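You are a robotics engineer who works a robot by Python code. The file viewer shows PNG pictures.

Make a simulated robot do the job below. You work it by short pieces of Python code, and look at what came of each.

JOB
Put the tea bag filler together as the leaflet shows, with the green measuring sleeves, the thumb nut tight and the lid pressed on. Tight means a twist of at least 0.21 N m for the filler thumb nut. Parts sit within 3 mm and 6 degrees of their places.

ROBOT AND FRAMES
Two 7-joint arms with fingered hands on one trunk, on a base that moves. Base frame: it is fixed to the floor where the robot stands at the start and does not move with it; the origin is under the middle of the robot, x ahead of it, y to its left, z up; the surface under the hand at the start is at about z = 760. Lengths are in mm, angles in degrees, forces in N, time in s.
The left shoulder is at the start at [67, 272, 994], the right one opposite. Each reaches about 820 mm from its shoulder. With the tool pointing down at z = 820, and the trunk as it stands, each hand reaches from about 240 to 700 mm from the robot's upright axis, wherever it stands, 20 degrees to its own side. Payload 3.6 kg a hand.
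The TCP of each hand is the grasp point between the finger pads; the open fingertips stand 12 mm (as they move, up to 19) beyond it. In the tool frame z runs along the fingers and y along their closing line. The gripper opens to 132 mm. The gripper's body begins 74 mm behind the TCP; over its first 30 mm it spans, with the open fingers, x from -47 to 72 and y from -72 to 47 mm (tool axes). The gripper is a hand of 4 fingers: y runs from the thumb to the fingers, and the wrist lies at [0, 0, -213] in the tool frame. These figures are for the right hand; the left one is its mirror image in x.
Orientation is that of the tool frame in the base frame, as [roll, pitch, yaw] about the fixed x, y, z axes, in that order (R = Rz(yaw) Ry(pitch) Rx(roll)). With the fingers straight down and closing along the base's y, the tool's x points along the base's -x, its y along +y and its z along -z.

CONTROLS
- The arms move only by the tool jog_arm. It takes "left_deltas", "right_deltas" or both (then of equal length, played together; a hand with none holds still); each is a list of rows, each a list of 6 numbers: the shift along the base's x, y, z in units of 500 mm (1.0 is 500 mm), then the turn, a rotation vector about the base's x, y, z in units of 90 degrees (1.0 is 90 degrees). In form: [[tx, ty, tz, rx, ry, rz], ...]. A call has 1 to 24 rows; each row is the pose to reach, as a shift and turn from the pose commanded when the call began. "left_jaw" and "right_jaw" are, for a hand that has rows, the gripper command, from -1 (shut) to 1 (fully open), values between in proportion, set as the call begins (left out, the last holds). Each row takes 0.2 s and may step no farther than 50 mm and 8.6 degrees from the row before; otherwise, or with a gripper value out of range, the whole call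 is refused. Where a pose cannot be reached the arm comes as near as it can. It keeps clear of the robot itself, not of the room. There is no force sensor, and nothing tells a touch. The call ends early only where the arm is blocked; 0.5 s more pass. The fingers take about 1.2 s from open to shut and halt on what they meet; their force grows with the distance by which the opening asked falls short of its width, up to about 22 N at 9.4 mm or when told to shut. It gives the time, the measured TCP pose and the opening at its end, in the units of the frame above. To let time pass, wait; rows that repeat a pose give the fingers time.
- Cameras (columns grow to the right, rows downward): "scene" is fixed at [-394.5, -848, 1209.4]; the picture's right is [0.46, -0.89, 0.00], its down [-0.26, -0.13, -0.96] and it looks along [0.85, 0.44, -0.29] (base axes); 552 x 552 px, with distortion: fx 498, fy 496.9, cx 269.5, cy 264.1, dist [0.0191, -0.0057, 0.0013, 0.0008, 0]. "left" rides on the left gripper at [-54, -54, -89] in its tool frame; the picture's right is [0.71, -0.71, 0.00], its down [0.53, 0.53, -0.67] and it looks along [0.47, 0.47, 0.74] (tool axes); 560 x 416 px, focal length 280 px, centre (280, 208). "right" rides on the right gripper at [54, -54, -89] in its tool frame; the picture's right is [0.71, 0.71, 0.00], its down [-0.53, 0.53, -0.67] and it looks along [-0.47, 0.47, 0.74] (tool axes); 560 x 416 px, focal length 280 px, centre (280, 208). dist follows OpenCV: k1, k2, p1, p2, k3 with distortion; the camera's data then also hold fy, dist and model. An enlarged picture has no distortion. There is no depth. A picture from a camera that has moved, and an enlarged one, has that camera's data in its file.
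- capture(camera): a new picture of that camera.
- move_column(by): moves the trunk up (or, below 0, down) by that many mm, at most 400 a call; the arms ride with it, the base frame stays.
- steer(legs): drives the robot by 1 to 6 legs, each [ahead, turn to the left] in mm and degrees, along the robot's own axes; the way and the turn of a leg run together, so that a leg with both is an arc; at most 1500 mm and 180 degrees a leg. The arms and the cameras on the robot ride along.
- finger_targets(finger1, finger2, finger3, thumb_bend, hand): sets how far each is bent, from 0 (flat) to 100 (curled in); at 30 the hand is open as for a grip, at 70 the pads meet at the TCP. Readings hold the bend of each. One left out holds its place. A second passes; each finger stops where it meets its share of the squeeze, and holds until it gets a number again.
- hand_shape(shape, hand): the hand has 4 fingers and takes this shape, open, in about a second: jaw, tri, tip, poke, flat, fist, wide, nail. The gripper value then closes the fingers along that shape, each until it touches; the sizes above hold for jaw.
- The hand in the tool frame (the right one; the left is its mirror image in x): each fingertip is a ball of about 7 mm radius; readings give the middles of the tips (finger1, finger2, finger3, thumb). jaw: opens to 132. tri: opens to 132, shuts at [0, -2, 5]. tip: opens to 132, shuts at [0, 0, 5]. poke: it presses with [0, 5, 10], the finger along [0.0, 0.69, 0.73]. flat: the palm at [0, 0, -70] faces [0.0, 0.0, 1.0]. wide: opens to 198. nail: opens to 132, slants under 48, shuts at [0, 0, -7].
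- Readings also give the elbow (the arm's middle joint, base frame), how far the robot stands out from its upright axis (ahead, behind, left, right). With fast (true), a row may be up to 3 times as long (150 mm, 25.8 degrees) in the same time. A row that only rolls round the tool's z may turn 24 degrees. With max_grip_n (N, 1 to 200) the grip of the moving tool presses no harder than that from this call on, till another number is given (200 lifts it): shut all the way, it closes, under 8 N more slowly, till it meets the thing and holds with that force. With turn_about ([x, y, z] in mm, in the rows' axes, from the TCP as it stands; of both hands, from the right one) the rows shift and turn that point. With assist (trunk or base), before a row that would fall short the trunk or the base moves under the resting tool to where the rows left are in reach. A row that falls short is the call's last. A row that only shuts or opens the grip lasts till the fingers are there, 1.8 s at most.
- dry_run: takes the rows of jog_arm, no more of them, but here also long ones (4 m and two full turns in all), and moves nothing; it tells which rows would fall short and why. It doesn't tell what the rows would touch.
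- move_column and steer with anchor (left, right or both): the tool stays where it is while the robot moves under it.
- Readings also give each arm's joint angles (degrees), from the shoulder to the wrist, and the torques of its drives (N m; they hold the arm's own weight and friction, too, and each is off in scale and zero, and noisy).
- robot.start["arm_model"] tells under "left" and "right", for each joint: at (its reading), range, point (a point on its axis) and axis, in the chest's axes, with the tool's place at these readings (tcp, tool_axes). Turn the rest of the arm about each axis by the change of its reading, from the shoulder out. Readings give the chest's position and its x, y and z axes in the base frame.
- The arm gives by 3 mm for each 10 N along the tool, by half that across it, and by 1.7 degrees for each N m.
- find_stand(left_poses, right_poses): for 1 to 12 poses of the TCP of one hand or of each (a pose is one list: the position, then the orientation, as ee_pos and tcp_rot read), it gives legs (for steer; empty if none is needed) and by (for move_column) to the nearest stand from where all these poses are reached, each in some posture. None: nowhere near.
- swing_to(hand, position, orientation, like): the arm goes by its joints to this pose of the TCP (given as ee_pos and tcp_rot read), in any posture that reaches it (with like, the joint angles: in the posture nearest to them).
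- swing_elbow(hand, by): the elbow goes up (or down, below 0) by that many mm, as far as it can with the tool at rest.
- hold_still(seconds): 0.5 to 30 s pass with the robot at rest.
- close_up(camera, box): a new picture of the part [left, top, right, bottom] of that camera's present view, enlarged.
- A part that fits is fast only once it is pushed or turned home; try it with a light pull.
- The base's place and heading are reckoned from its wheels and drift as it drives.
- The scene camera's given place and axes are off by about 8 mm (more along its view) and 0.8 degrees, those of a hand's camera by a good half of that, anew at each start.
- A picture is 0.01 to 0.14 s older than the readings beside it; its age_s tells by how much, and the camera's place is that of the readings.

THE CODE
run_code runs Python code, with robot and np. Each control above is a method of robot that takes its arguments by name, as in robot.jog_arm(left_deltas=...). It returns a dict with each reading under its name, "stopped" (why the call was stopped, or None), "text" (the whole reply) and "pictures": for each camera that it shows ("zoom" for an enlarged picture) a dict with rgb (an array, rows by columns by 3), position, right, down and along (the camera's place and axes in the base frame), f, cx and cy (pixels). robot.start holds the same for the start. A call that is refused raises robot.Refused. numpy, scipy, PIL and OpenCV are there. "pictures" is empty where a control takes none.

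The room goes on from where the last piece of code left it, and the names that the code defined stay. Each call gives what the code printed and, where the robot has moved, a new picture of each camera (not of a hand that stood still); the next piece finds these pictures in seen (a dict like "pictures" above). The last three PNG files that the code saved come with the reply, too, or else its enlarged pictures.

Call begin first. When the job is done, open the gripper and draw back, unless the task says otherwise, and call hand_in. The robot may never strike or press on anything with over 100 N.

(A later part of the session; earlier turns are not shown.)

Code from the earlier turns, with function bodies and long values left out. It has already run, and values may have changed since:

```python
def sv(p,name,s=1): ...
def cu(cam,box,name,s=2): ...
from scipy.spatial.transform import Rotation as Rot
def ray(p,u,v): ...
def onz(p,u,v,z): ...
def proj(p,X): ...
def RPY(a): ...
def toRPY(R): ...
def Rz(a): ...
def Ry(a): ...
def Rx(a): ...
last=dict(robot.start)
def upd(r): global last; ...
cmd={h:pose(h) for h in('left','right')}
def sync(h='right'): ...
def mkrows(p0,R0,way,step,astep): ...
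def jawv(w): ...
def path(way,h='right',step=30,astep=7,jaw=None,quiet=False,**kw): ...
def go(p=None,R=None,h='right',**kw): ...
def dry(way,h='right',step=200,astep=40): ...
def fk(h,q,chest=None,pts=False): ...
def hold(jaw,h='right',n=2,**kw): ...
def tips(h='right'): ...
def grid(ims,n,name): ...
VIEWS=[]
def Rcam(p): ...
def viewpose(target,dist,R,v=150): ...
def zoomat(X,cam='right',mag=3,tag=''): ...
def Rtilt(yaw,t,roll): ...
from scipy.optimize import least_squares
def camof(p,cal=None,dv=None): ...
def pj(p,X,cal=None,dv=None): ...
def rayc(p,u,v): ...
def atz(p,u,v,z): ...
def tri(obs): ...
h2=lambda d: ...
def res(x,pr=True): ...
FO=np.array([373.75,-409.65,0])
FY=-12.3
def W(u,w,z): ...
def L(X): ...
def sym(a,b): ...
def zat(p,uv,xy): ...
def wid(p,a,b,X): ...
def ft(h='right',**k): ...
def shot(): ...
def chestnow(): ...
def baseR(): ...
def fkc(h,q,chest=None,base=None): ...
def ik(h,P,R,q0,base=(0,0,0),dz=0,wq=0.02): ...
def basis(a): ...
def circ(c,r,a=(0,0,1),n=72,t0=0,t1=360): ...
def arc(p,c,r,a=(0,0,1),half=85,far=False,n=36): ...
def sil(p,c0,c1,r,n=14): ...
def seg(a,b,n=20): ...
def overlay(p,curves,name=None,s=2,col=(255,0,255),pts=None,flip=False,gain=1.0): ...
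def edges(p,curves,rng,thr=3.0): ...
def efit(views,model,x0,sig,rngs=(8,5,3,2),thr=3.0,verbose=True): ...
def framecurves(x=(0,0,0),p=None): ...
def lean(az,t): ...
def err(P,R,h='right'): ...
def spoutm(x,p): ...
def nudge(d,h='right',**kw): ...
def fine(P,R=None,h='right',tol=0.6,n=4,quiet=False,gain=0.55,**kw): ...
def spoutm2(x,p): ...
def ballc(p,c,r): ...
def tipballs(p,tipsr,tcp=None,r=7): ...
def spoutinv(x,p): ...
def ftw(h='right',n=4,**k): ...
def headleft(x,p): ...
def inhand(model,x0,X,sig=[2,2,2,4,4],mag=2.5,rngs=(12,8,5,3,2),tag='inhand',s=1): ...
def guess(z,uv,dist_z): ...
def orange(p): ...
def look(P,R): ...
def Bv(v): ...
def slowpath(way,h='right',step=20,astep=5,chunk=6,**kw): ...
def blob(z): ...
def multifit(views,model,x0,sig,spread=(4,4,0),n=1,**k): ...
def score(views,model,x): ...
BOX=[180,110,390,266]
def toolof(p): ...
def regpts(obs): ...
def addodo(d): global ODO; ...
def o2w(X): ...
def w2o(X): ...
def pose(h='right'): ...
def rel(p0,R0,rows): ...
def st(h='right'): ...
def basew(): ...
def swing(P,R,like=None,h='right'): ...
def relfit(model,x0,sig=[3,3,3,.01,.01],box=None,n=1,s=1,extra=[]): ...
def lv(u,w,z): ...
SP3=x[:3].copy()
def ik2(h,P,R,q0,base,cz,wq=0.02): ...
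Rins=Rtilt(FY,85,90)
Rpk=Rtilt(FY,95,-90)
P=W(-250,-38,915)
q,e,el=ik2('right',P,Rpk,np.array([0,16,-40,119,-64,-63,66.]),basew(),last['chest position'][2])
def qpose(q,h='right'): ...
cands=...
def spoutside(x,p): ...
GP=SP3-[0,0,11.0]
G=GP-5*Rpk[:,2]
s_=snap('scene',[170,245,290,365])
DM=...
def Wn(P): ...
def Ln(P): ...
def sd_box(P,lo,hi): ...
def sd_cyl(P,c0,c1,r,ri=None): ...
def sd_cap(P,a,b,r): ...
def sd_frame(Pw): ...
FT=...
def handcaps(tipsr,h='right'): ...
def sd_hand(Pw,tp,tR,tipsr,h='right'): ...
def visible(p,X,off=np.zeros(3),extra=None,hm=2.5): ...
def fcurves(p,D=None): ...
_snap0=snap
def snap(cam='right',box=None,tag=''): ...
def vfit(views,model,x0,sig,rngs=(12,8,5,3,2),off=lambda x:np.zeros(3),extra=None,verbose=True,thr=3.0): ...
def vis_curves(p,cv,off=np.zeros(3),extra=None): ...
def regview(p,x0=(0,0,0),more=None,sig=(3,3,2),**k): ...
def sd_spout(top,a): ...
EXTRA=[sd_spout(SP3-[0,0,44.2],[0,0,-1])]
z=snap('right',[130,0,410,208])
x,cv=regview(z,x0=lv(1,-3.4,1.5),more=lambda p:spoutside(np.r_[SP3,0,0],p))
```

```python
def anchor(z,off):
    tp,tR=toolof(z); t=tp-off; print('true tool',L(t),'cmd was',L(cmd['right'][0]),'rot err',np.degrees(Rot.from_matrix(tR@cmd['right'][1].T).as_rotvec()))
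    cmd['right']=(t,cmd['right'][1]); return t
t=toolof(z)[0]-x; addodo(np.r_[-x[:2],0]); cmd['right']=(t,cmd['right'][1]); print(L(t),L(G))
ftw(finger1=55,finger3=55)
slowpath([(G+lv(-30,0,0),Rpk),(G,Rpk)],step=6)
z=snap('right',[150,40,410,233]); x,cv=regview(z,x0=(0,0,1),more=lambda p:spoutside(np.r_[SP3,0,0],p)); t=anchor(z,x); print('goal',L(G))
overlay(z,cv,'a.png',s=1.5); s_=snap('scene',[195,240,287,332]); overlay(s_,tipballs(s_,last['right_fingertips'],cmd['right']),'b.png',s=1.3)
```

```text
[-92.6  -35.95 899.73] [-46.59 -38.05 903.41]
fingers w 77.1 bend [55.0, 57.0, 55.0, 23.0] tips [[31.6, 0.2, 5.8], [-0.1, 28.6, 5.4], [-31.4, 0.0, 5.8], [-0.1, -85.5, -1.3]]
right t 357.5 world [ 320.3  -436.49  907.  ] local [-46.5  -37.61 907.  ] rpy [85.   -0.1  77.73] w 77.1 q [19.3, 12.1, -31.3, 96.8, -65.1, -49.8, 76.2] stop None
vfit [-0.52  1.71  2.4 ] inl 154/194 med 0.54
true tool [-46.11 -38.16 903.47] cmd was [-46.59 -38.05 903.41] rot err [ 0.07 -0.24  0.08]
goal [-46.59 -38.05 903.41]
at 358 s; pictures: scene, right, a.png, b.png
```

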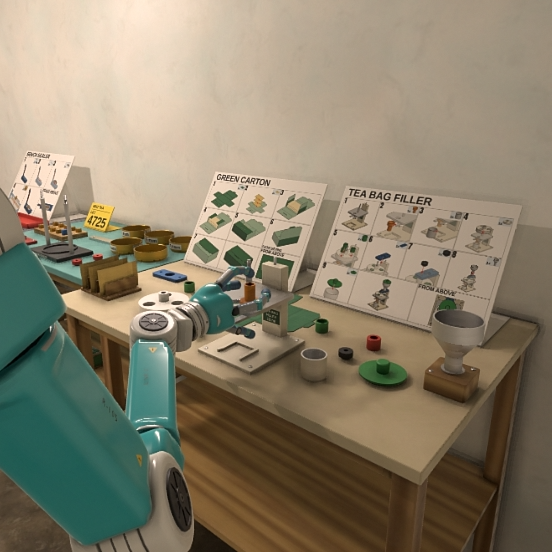

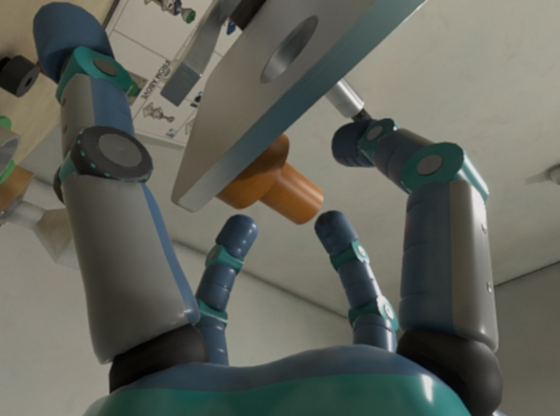

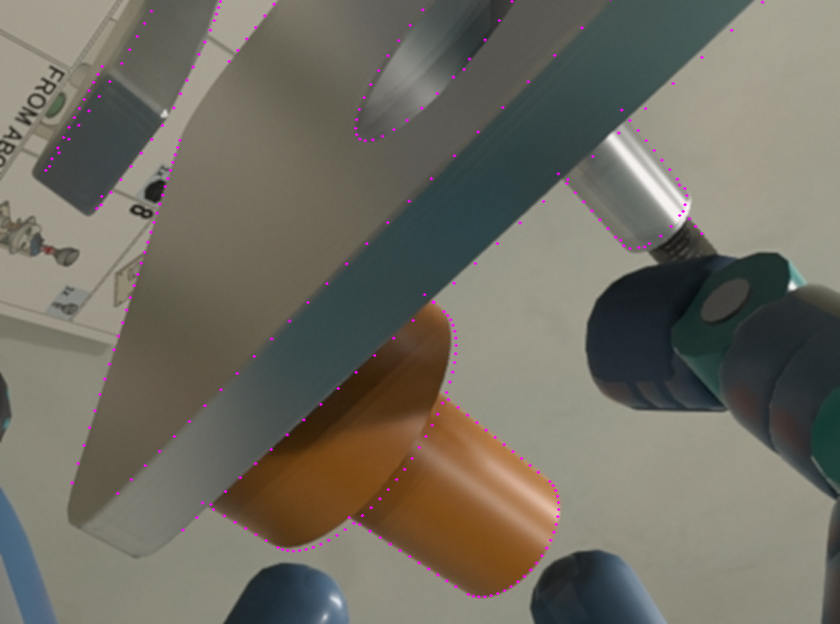

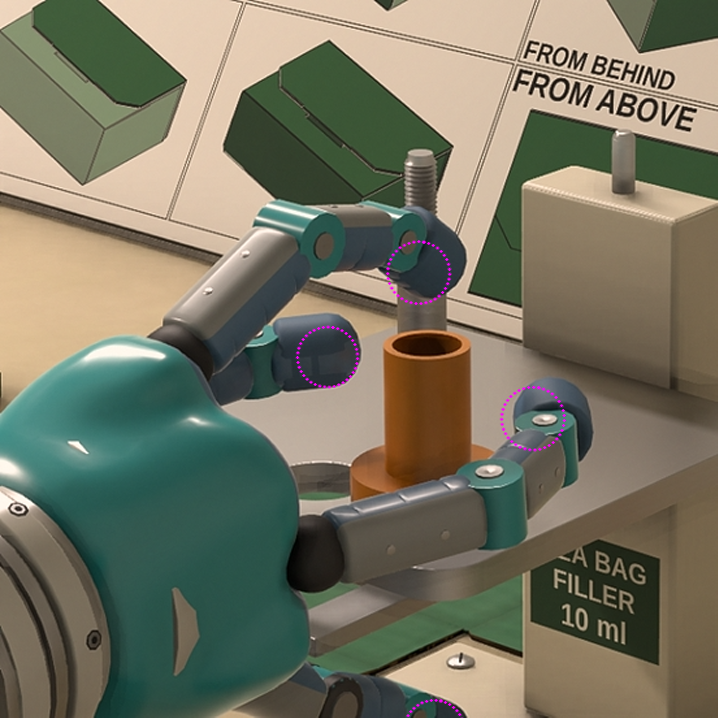

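```python
nudge([0,0,-0.8])
ft(finger1=62,finger3=62); ft(finger1=65,finger3=65)
ims=[snap('scene',[215,265,285,335])['rgb']]
ft(finger1=67,finger3=67); upd(robot.hold_still(seconds=1.5)); tips()
ims.append(snap('scene',[215,265,285,335])['rgb']); grid(ims,2,'a.png'); sv(snap('right',BOX),'b.png')
```

```text
fingers w 74.0 bend [62.0, 57.0, 62.0, 23.0] tips [[20.0, -0.4, 6.2], [-0.1, 28.6, 5.4], [-19.5, 1.0, 5.7], [0.4, -85.8, -1.5]]
fingers w 72.7 bend [65.0, 57.0, 65.0, 24.0] tips [[14.9, 0.4, 4.7], [-0.1, 28.6, 5.4], [-16.9, -0.6, 5.1], [0.4, -85.8, -1.5]]
fingers w 72.7 bend [65.0, 57.0, 64.0, 24.0] tips [[14.1, -0.4, 6.1], [-0.1, 28.6, 5.4], [-16.1, -0.3, 7.9], [0.4, -85.8, -1.5]]
fingers w 73.4 bend [63.0, 57.0, 66.0, 24.0] tips [[16.3, 0.0, 6.7], [-0.1, 28.6, 5.4], [-13.3, -0.4, 6.1], [0.4, -85.8, -1.5]]
at 363 s; pictures: scene, right, a.png, b.png
```

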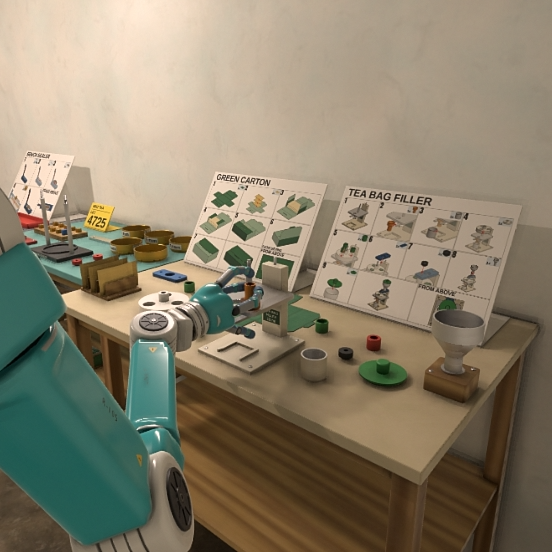

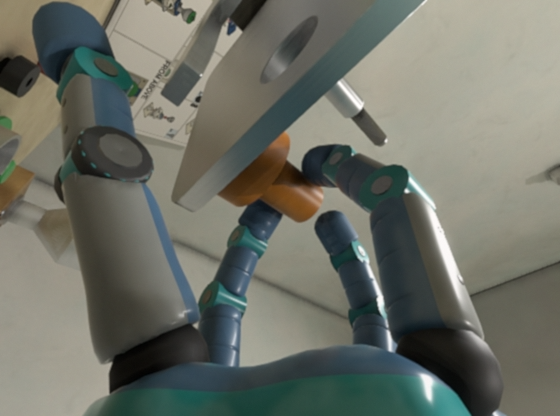

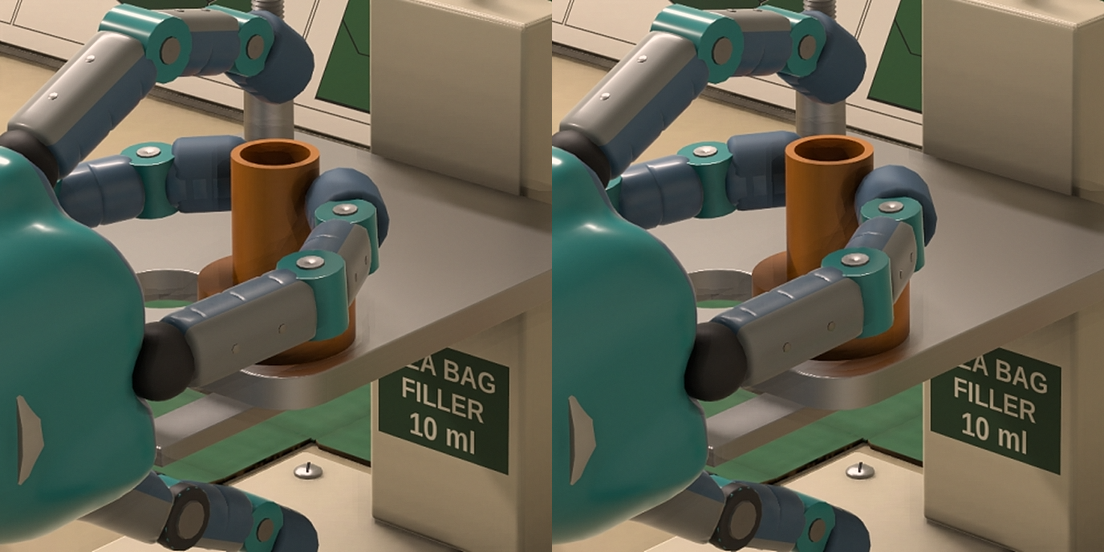

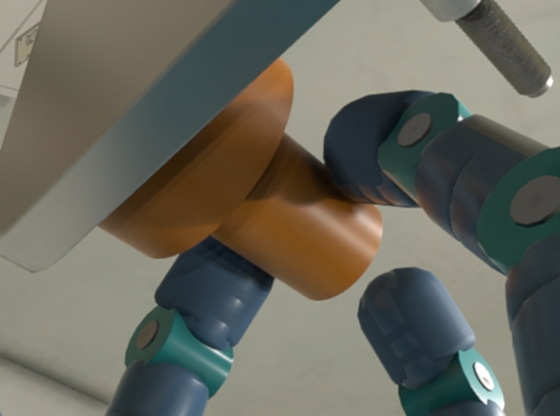

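```python
ims=[]
nudge([0,0,4],step=2); tips(); ims.append(snap('right',BOX)['rgb'])
P0=cmd['right'][0].copy()
path([(P0+lv(6,0,3),Rpk),(P0+lv(0,6,0),Rpk),(P0+lv(0,-3,8),Rpk),(P0,Rpk)],step=30,quiet=True); tips(); ims.append(snap('right',BOX)['rgb'])
for i in range(3): upd(robot.hold_still(seconds=2)); tips()
ims.append(snap('right',BOX)['rgb']); grid(ims,3,'a.png')
```

```text
fingers w 73.4 bend [63.0, 57.0, 67.0, 24.0] tips [[16.3, 0.0, 6.7], [-0.1, 28.6, 5.4], [-12.0, 0.2, 4.9], [0.4, -85.8, -1.5]]
fingers w 73.4 bend [63.0, 57.0, 67.0, 24.0] tips [[16.3, 0.0, 6.7], [-0.1, 28.6, 5.4], [-12.0, 0.2, 4.9], [0.4, -85.8, -1.5]]
fingers w 73.4 bend [63.0, 57.0, 67.0, 24.0] tips [[16.3, 0.0, 6.7], [-0.1, 28.6, 5.4], [-12.0, 0.2, 4.9], [0.4, -85.8, -1.5]]
fingers w 73.4 bend [63.0, 57.0, 67.0, 24.0] tips [[16.3, 0.0, 6.7], [-0.1, 28.6, 5.4], [-12.0, 0.2, 4.9], [0.4, -85.8, -1.5]]
fingers w 73.4 bend [63.0, 57.0, 67.0, 24.0] tips [[16.3, 0.0, 6.7], [-0.1, 28.6, 5.4], [-12.0, 0.2, 4.9], [0.4, -85.8, -1.5]]
at 371 s; pictures: scene, right, a.png
```

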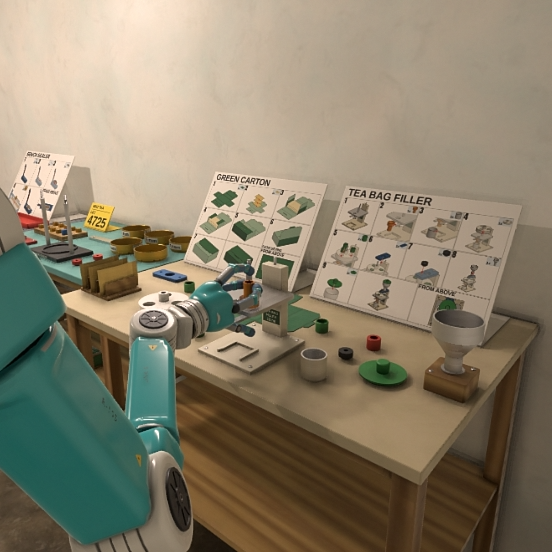

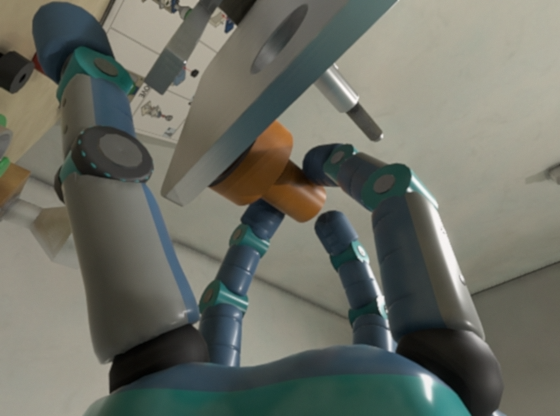

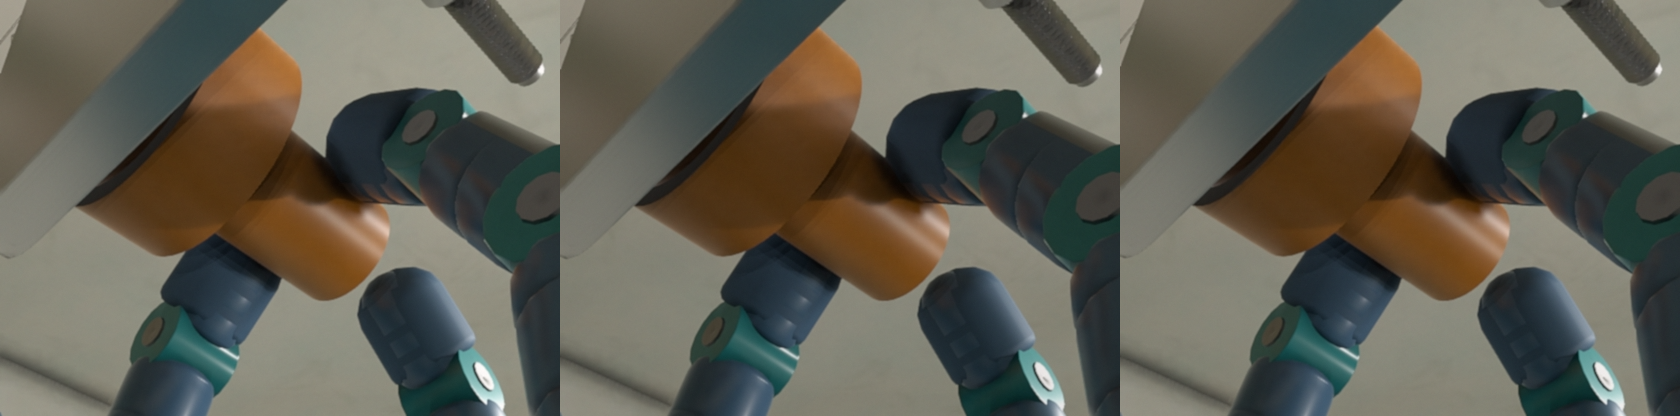

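```python
Rh=Rtilt(FY,92,-90)
ok=slowpath([(W(-46,-110,908),Rpk),(W(-25,-225,908),Rh)],step=10,astep=3); ims=[snap('right',BOX)['rgb']]; tips()
Pf=cmd['right'][0].copy()
if ok:
    ok=slowpath([(Pf,Rtilt(FY,90,0))],astep=5,chunk=9); ims.append(snap('right',BOX)['rgb']); tips()
if ok and abs(last['right_fingertips'][0][0]-last['right_fingertips'][2][0])>26:
    ok=slowpath([(Pf,Rins)],astep=5,chunk=10); ims.append(snap('right',BOX)['rgb']); tips()
grid(ims,3,'a.png')
```

```text
right t 376.2 world [ 302.61 -623.    910.7 ] local [ -24.05 -223.6   910.7 ] rpy [87.5  -0.   78.03] w 73.4 q [9.3, 35.6, -17.8, 105.9, -45.3, -37.7, 78.0] stop None
fingers w 73.4 bend [63.0, 57.0, 67.0, 24.0] tips [[16.3, 0.0, 6.7], [-0.1, 28.6, 5.4], [-12.0, 0.2, 4.9], [0.4, -85.8, -1.5]]
right t 381.1 world [ 302.31 -623.8   910.5 ] local [ -24.18 -224.45  910.5 ] rpy [-112.2    89.8  -124.37] w 73.4 q [23.2, 57.4, -44.6, 108.1, -40.6, -56.6, 10.2] stop None
fingers w 73.4 bend [64.0, 57.0, 66.0, 24.0] tips [[16.3, -0.3, 7.4], [-0.1, 28.6, 5.4], [-14.0, -1.1, 6.9], [0.4, -85.8, -1.5]]
right t 385.7 world [ 300.52 -624.9   910.7 ] local [ -25.7  -225.91  910.7 ] rpy [ -95.1    -0.4  -102.37] w 73.4 q [42.6, 68.0, -70.3, 111.2, -29.4, -66.6, -68.3] stop None
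fingers w 73.4 bend [64.0, 57.0, 66.0, 24.0] tips [[16.3, -0.3, 7.4], [-0.1, 28.6, 5.4], [-14.0, -1.1, 6.9], [0.4, -85.8, -1.5]]
at 386 s; pictures: scene, right, a.png
```

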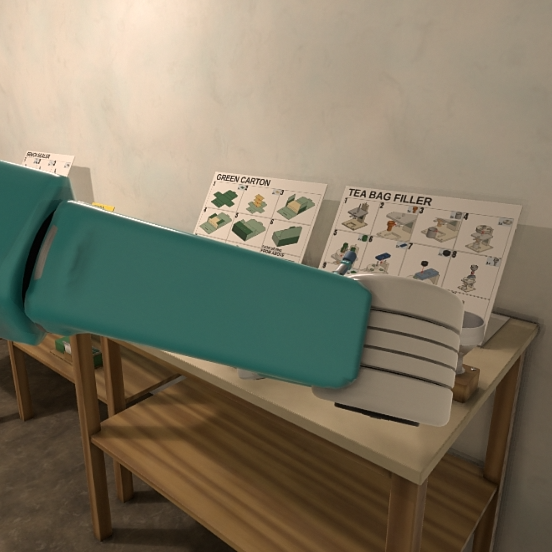

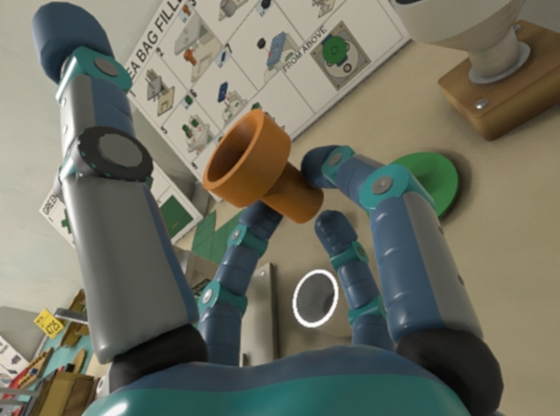

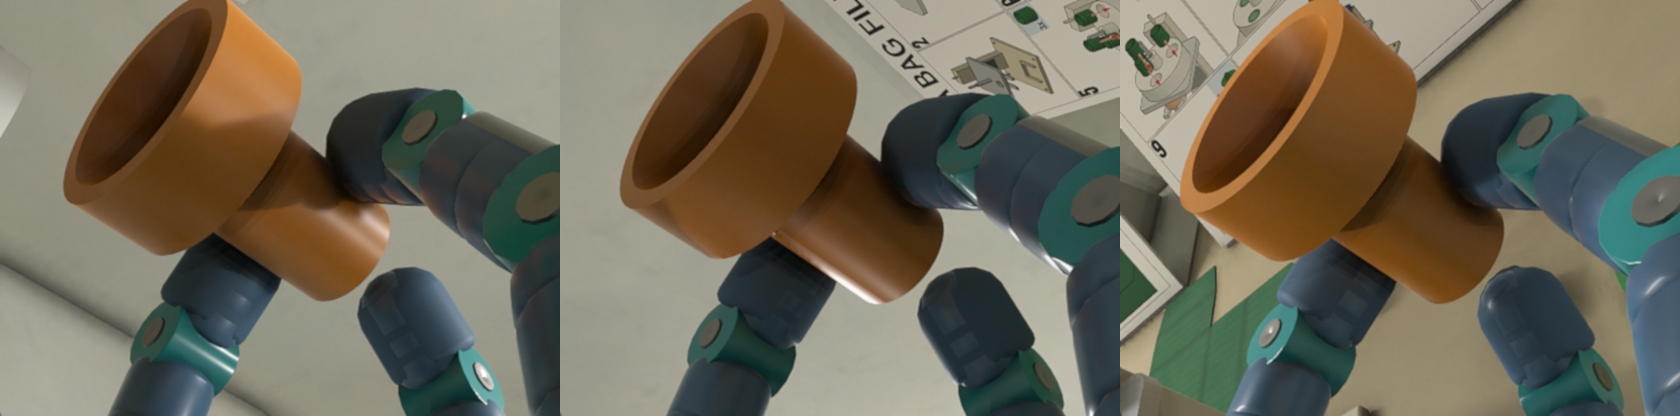

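```python
ok=slowpath([(W(-100,-140,900),Rins),(W(-100,-20,860),Rins),(W(-98,0,832),Rins)],step=10); print(last['right_elbow']); tips()
if last['right_elbow'][2]>860:
    c=cmd['right']; r=upd(robot.swing_elbow(hand='right',by=float(830-last['right_elbow'][2]))); st(); print(last['right_elbow']); tips()
def spoutup(x,p):
    c=np.array(x[:3]); a=np.array([x[3],x[4],57.3]);a/=np.linalg.norm(a)
    return [circ(c,18,a),circ(c,15,a),circ(c-15*a,18,a),circ(c-44.2*a,10,a,n=40)]+sil(p,c-2*a,c-14*a,18,10)+sil(p,c-17*a,c-42*a,10,16)
def axof(x,i=3): a=np.array([x[i],x[i+1],57.3]); return a/np.linalg.norm(a)
EXTRA=[]
z=snap('right',[150,60,390,238]); s_=snap('scene',[180,275,272,367])
tp,tR=toolof(z); c0=tp+tR@np.array([1,0,6])+[0,0,33]
x=vfit([z],spoutup,np.r_[c0,0,0],[3,3,3,5,5],rngs=(20,14,8,5,3,2),extra=lambda x:[sd_spout(x[:3],axof(x))])
print('top in tool',tR.T@(x[:3]-tp),'axis local',Rz(-FY)@axof(x)*57.3)
overlay(z,vis_curves(z,spoutup(x,z),extra=[sd_spout(x[:3],axof(x))]),'a.png',s=1.5); overlay(s_,spoutup(x,s_),'b.png',s=1.3)
```

```text
right t 393.5 world [ 278.78 -388.91  835.6 ] local [-97.21   0.03 835.6 ] rpy [ -95.1    -0.3  -102.37] w 73.4 q [45.1, 27.8, -77.9, 96.3, -37.3, -89.0, -78.6] stop None
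[-15.4, -618.2, 930.5]
fingers w 73.4 bend [64.0, 57.0, 66.0, 24.0] tips [[16.3, -0.3, 7.4], [-0.1, 28.6, 5.4], [-14.0, -1.1, 6.9], [0.4, -85.8, -1.5]]
right t 394.9 world [ 278.58 -389.11  836.  ] local [-97.36  -0.21 836.  ] rpy [ -95.2    -0.3  -102.37] w 73.4 q [15.7, 8.4, -39.6, 95.3, -62.5, -58.2, -104.9] stop None
[-151.3, -547.3, 833.0]
fingers w 73.4 bend [64.0, 57.0, 66.0, 24.0] tips [[16.3, -0.3, 7.4], [-0.1, 28.6, 5.4], [-12.7, -0.2, 5.2], [0.4, -85.8, -1.5]]
vfit [ 282.2  -389.49  868.5    -0.65    0.12] inl 182/200 med 0.44
top in tool [  0.93 -32.92   1.02] axis local [-0.66 -0.02 57.3 ]
at 395 s; pictures: scene, right, a.png, b.png
```

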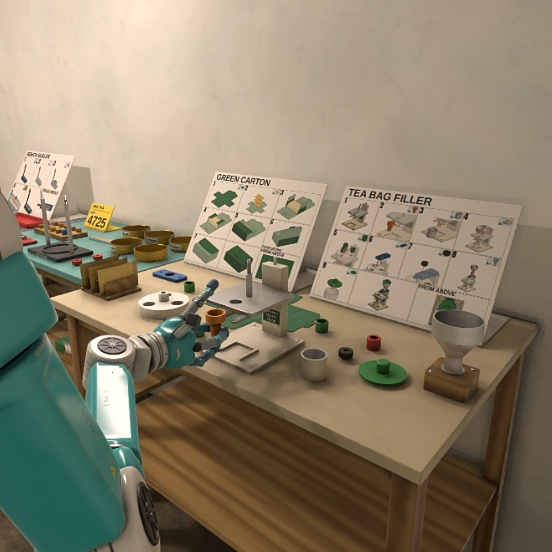

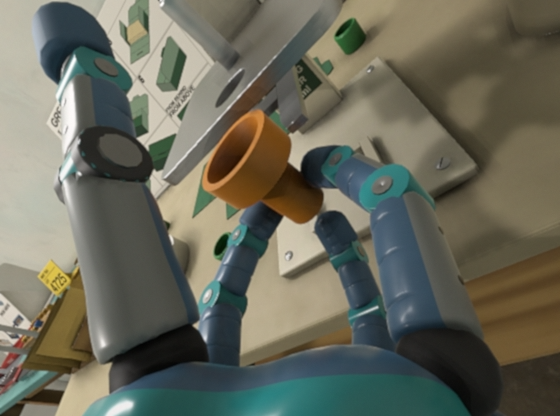

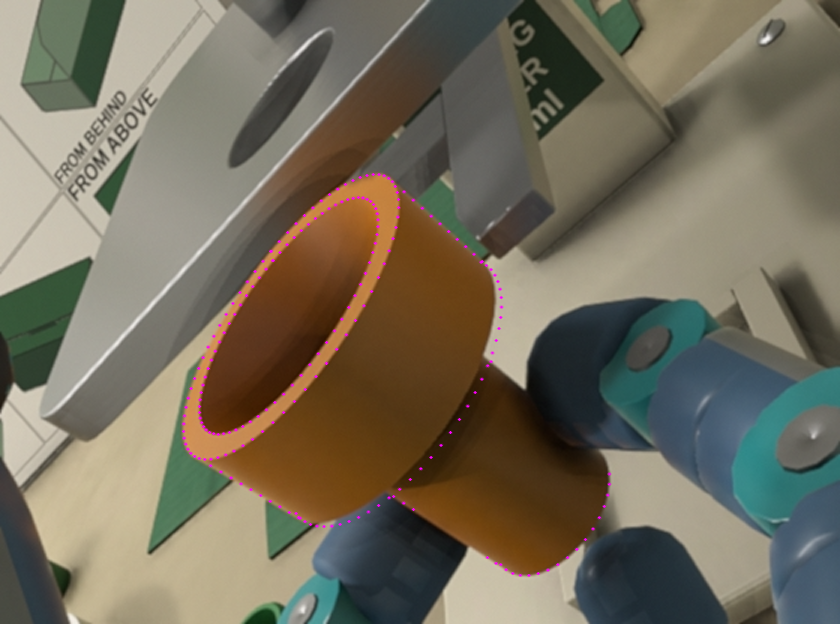

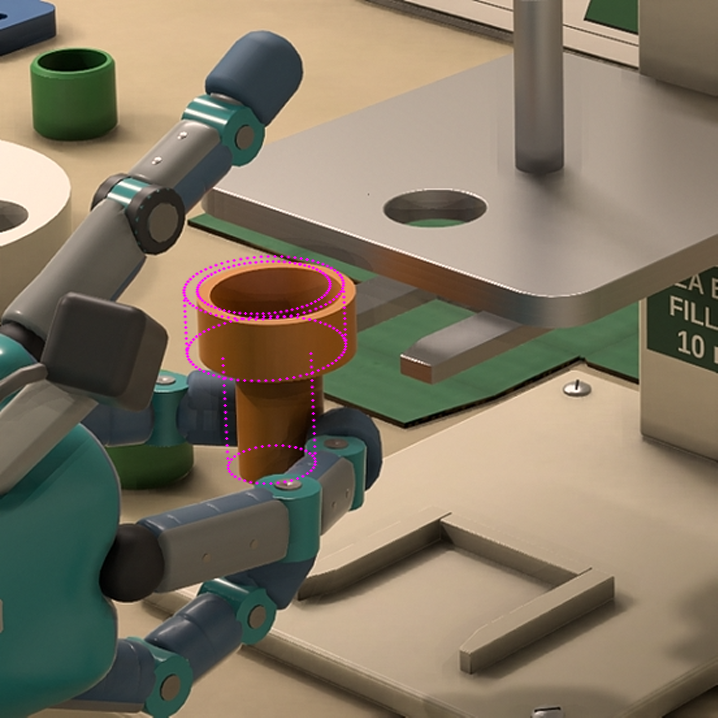

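```python
HH=14.0
def spoutup(x,p):
    c=np.array(x[:3]); a=axof(x)
    return [circ(c,18,a),circ(c,15,a),circ(c-HH*a,18,a),circ(c-44*a,10,a,n=40)]+sil(p,c-2*a,c-13*a,18,10)+sil(p,c-17*a,c-42*a,10,16)
def sd_spout(top,a):
    top=np.array(top,float);a=np.array(a,float); return lambda P:np.minimum(sd_cyl(P,top,top-HH*a,18),sd_cyl(P,top,top-44*a,10))
def shifted(p,off):
    q=dict(p); q['position']=np.array(p['position'])-Rcam(p)@np.zeros(3)-off
    if 'tcpR' in p and p['cam']=='right': q['tcpR']=toolof(q)
    return q
OFF={'right':np.array([0,0,2.5]),'scene':np.zeros(3)}
def measure(model,sd,x0,sig,views,show=True,s=(1.5,1.3),rngs=(14,9,5,3,2),name=('a.png','b.png')):
    ex=lambda x:[sd(x)]+EXTRA
    vs=[]
    hand=[p for p in views if p['cam']=='right']
    for p in views:
        if p['cam']=='scene' and hand: p['tcpR']=toolof(shifted(hand[0],OFF['right']))
        sg=(3,3,2) if p['cam']=='right' else (.7,.7,.7)
        o=vfit([p],lambda x,p:[c+x for c in fcurves(p)],OFF[p['cam']],sg,off=lambda x:x,extra=lambda x:ex(np.array(x0,float)),rngs=(14,9,5,3,2) if p['cam']=='right' else (3,2,2),verbose=False)
        if p['cam']=='right': OFF['right']=o
        print(p['cam'],'off',o,end='; '); vs.append(shifted(p,o))
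    x=vfit(vs,model,x0,sig,rngs=rngs,extra=ex)
    print('  part local',L(x[:3]),'axis',(Rz(-FY)@axof(x)*57.3)[:2] if len(x)>=5 else '')
    if hand:
        tp,tR=toolof([v for v in vs if v['cam']=='right'][0]); print('  tool local',L(tp),'part in tool',tR.T@(x[:3]-tp))
    if show:
        for p,sc,nm in zip(vs,s,name): overlay(p,vis_curves(p,model(x,p)+fcurves(p),extra=ex(x)),nm,s=sc)
    return x,vs
sdS=lambda x:sd_spout(x[:3],axof(x))
x,vs=measure(spoutup,sdS,np.r_[x[:3]+lv(0,-2,-2),0,0],[3,3,3,3,3],[z,s_])
```

```text
right off [-1.36  2.61  1.26]; scene off [ 1.83  1.15 -0.68]; vfit [ 282.93 -392.27  867.4    -0.43    0.06] inl 354/449 med 0.54
  part local [-92.44  -2.36 867.4 ] axis [-0.43 -0.03]
  tool local [-95.84  -1.3  834.53] part in tool [  1.23 -33.03   0.43]
at 395 s; pictures: a.png, b.png
```

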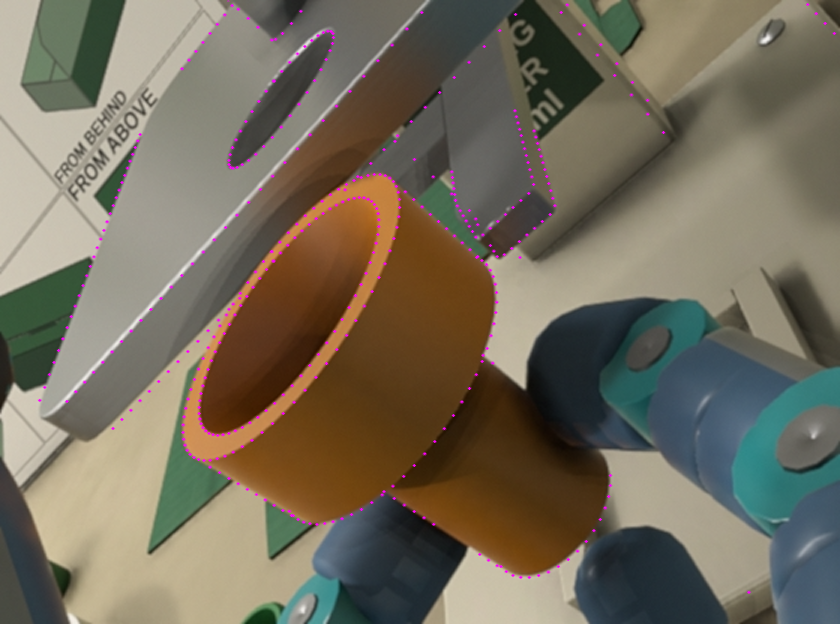

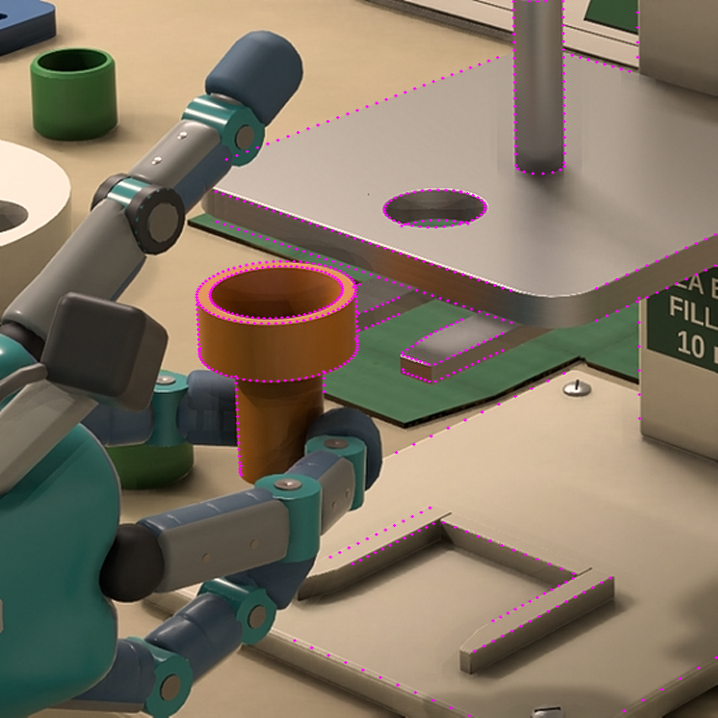

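```python
def mv(u=0,w=0,z=0,step=3): return nudge(lv(u,w,z),step=step)
def look2(model,sd,x,sig=[2,2,2,2,2],hb=[150,60,390,238],sb=[190,275,282,367],**k):
    return measure(model,sd,x,sig,[snap('right',hb),snap('scene',sb)],**k)
d=np.array([7,2.4,-5.9]); mv(*d); x,vs=look2(spoutup,sdS,x+np.r_[lv(*d),0,0]); tips()
```

```text
right off [-2.18  3.11  0.72]; scene off [ 1.06  0.77 -0.37]; vfit [ 289.84 -392.1   861.89   -0.56    0.03] inl 407/447 med 0.50
  part local [-85.72  -0.73 861.89] axis [-0.55 -0.09]
  tool local [-89.48   0.15 829.17] part in tool [  1.06 -32.92   0.83]
fingers w 73.4 bend [64.0, 57.0, 66.0, 24.0] tips [[16.3, -0.3, 7.4], [-0.1, 28.6, 5.4], [-12.7, -0.2, 5.2], [0.4, -85.8, -1.5]]
at 396 s; pictures: scene, right, a.png, b.png
```

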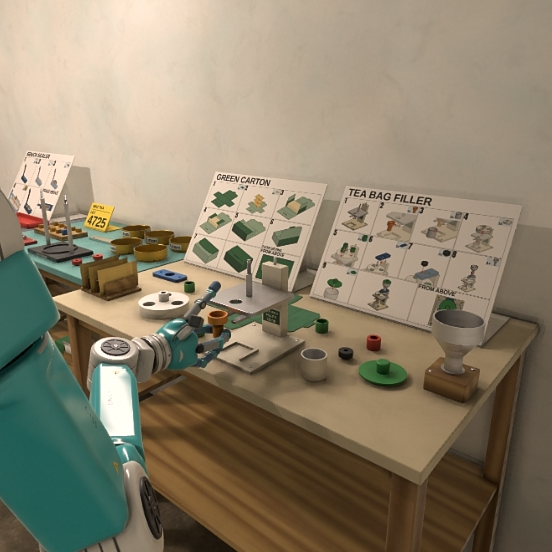

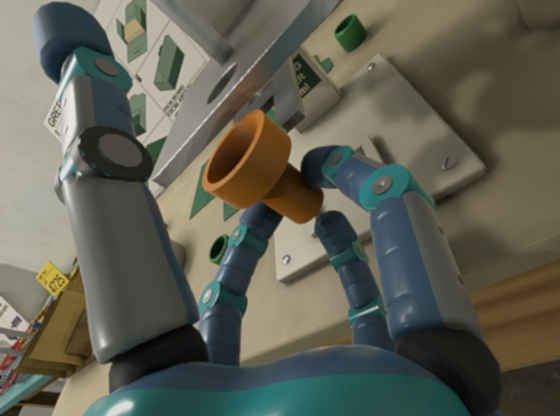

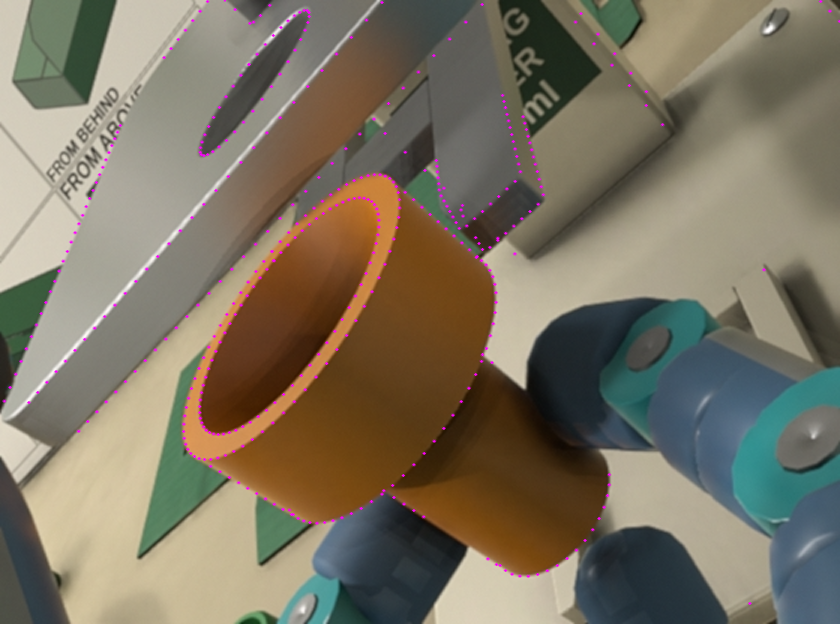

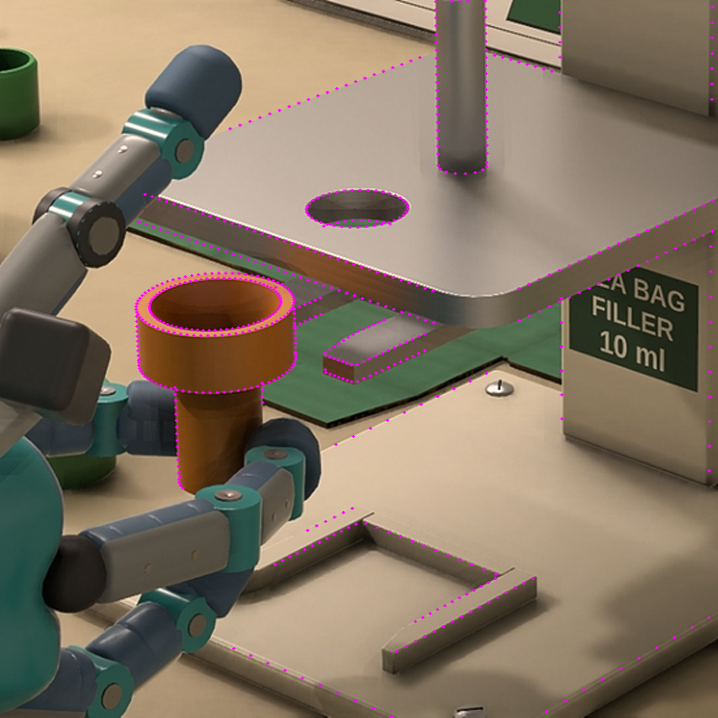

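```python
d=np.array([0,0.6,-0.8]); mv(*d); mv(u=14,step=2); x,vs=look2(spoutup,sdS,x+np.r_[lv(14,.6,-.8),0,0],show=False); tips()
l=L(x[:3])
if abs(l[0]+71.7)<2 and np.hypot(*x[3:])<3:
    d=np.array([12,-0.7*l[1],0.7*(861.4-l[2])]); mv(*d,step=2); x,vs=look2(spoutup,sdS,x+np.r_[lv(*d),0,0]); tips()
```

```text
right off [-2.2   1.63  1.1 ]; scene off [ 0.44  0.43 -0.09]; vfit [ 304.42 -393.93  860.88   -0.49   -0.  ] inl 288/381 med 0.72
  part local [-71.09   0.59 860.88] axis [-0.48 -0.11]
  tool local [-74.81   1.49 828.12] part in tool [  1.06 -32.95   0.76]
fingers w 73.4 bend [64.0, 57.0, 66.0, 24.0] tips [[16.3, -0.3, 7.4], [-0.1, 28.6, 5.4], [-12.7, -0.2, 5.2], [0.4, -85.8, -1.5]]
right off [-2.67  1.66  1.21]; scene off [ 0.29  0.33 -0.  ]; vfit [ 315.65 -396.69  860.51   -0.47    0.03] inl 244/307 med 0.47
  part local [-59.53   0.28 860.51] axis [-0.46 -0.07]
  tool local [-63.63   1.03 827.95] part in tool [  0.9  -32.79   1.19]
fingers w 73.4 bend [64.0, 57.0, 66.0, 24.0] tips [[16.3, -0.3, 7.4], [-0.1, 28.6, 5.4], [-12.7, -0.2, 5.2], [0.4, -85.8, -1.5]]
at 400 s; pictures: scene, right, a.png, b.png
```

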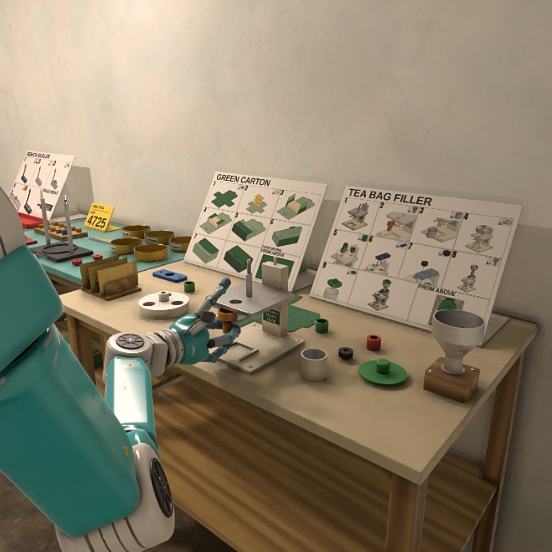

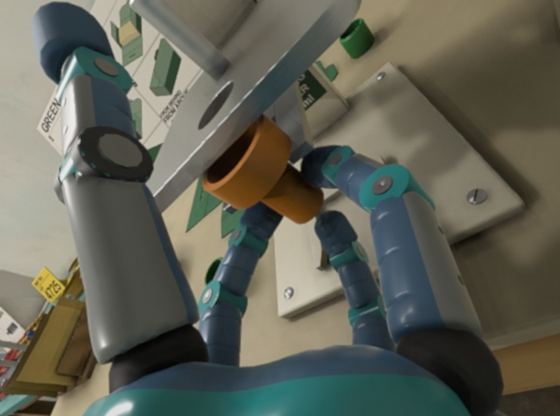

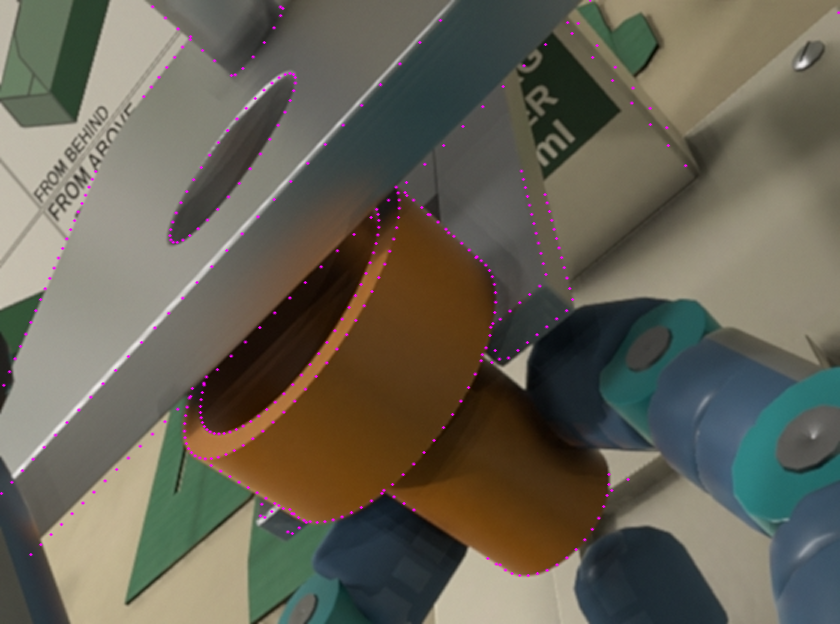

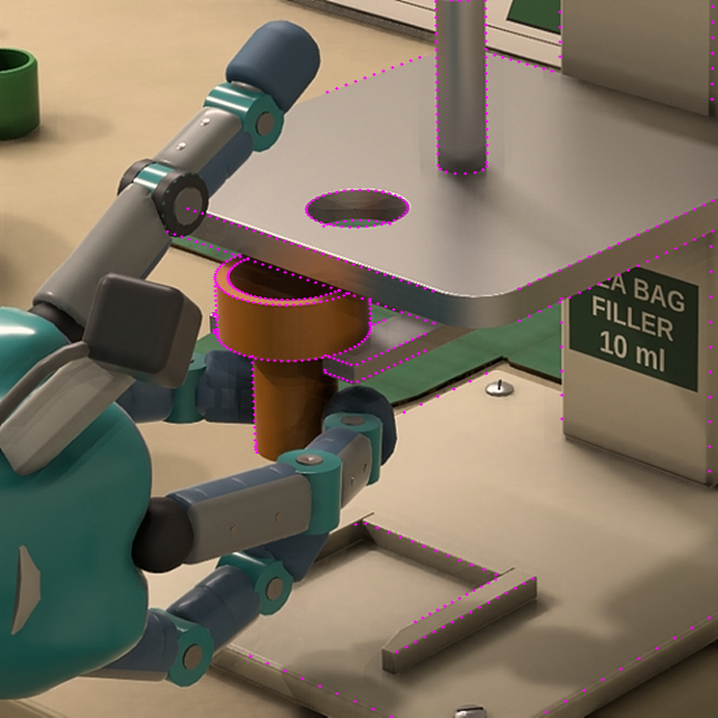

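```python
d=np.array([11,-0.2,0.9]); mv(0,-0.2,0.9); mv(11,step=2); x,vs=look2(spoutup,sdS,x+np.r_[lv(*d),0,0],show=False); tips()
l=L(x[:3])
if abs(l[0]+48.5)<2 and np.hypot(*x[3:])<3:
    d=np.array([-37.2-l[0],-0.5*l[1],0.5*(861.4-l[2])]); mv(*d,step=2); x,vs=look2(spoutup,sdS,x+np.r_[lv(*d),0,0]); tips()
```

```text
right off [-2.7   1.8   1.24]; scene off [0.2  0.23 0.08]; vfit [ 325.81 -399.07  861.83   -1.62    0.25] inl 171/221 med 0.51
  part local [-49.09   0.13 861.83] axis [-1.64 -0.1 ]
  tool local [-51.82   1.15 828.81] part in tool [  1.18 -33.13  -0.24]
fingers w 73.3 bend [64.0, 57.0, 66.0, 24.0] tips [[16.3, -0.3, 7.4], [-0.1, 28.6, 5.4], [-12.7, -0.2, 5.2], [0.4, -85.8, -1.5]]
right off [ 1.35  2.25 -0.3 ]; scene off [0.2  0.14 0.16]; vfit [ 336.65 -400.54  859.36   -4.9     7.6 ] inl 31/45 med 0.56
  part local [-38.19   1.   859.36] axis [-6.32  6.3 ]
  tool local [-42.46  -0.45 829.98] part in tool [ -1.34 -29.66   1.64]
fingers w 72.6 bend [68.0, 57.0, 70.0, 24.0] tips [[10.7, -0.5, 4.7], [-0.1, 28.6, 5.4], [-7.8, -0.1, 3.4], [0.4, -85.8, -1.5]]
at 404 s; pictures: scene, right, a.png, b.png
```

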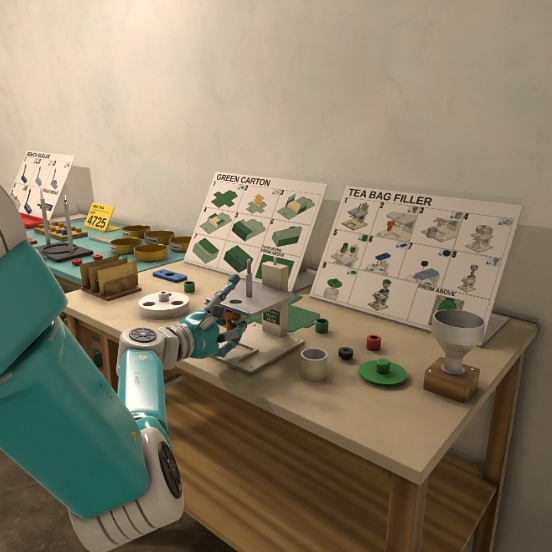

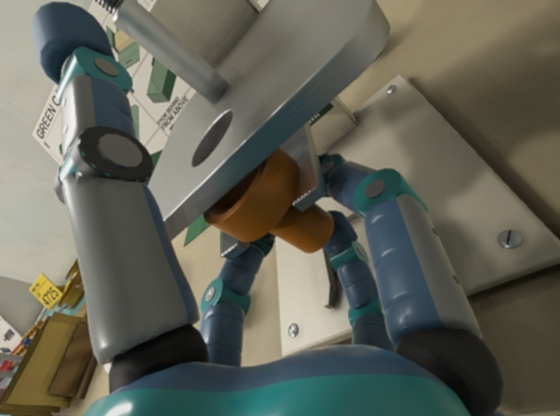

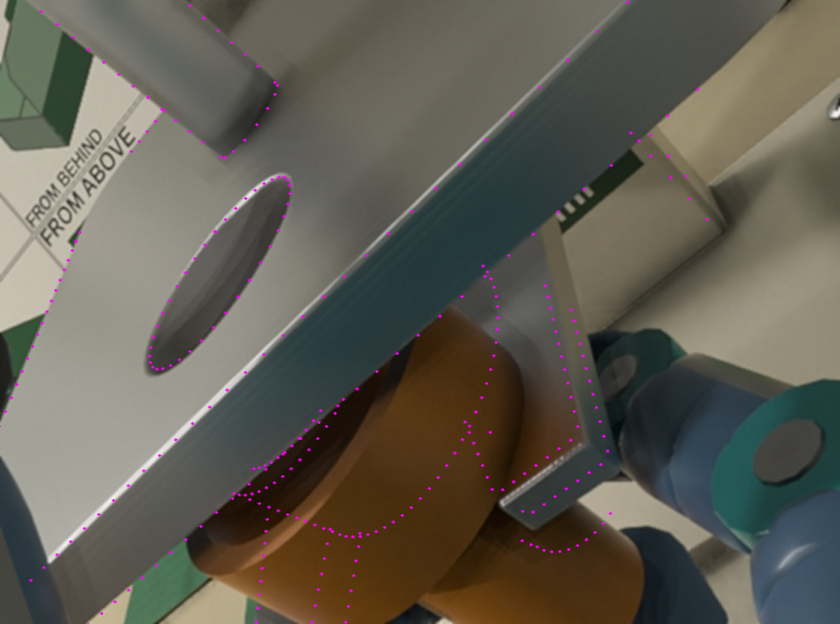

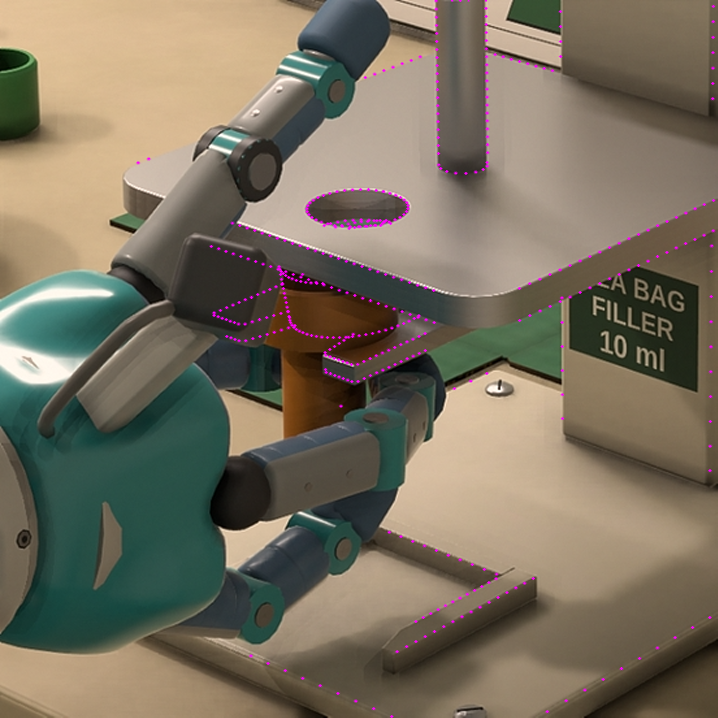

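```python
ft(finger1=60,finger3=60); ft(finger1=53,finger3=53)
mv(-45,step=5)
OFF['right']=np.array([-2.5,1.8,1.2])
x,vs=look2(spoutup,sdS,np.r_[W(-50,0,860.5),0,0],sig=[4,2,2,3,3],hb=[170,40,400,211],sb=[200,280,292,372])
```

```text
fingers w 74.4 bend [60.0, 57.0, 60.0, 24.0] tips [[23.5, 0.5, 5.3], [-0.1, 28.6, 5.4], [-23.2, 0.3, 5.4], [0.4, -85.8, -1.5]]
fingers w 78.4 bend [53.0, 57.0, 53.0, 23.0] tips [[34.5, 1.0, 5.2], [-0.1, 28.6, 5.4], [-34.7, 0.6, 6.7], [0.4, -85.8, -1.5]]
right off [-0.67  1.01  1.89]; scene off [0.14 0.11 0.15]; vfit [ 324.42 -398.62  859.11    0.35    0.2 ] inl 246/301 med 0.33
  part local [-50.55   0.26 859.11] axis [0.3  0.27]
  tool local [-86.65   0.45 828.72] part in tool [  0.2  -33.46  33.28]
at 408 s; pictures: scene, right, a.png, b.png
```

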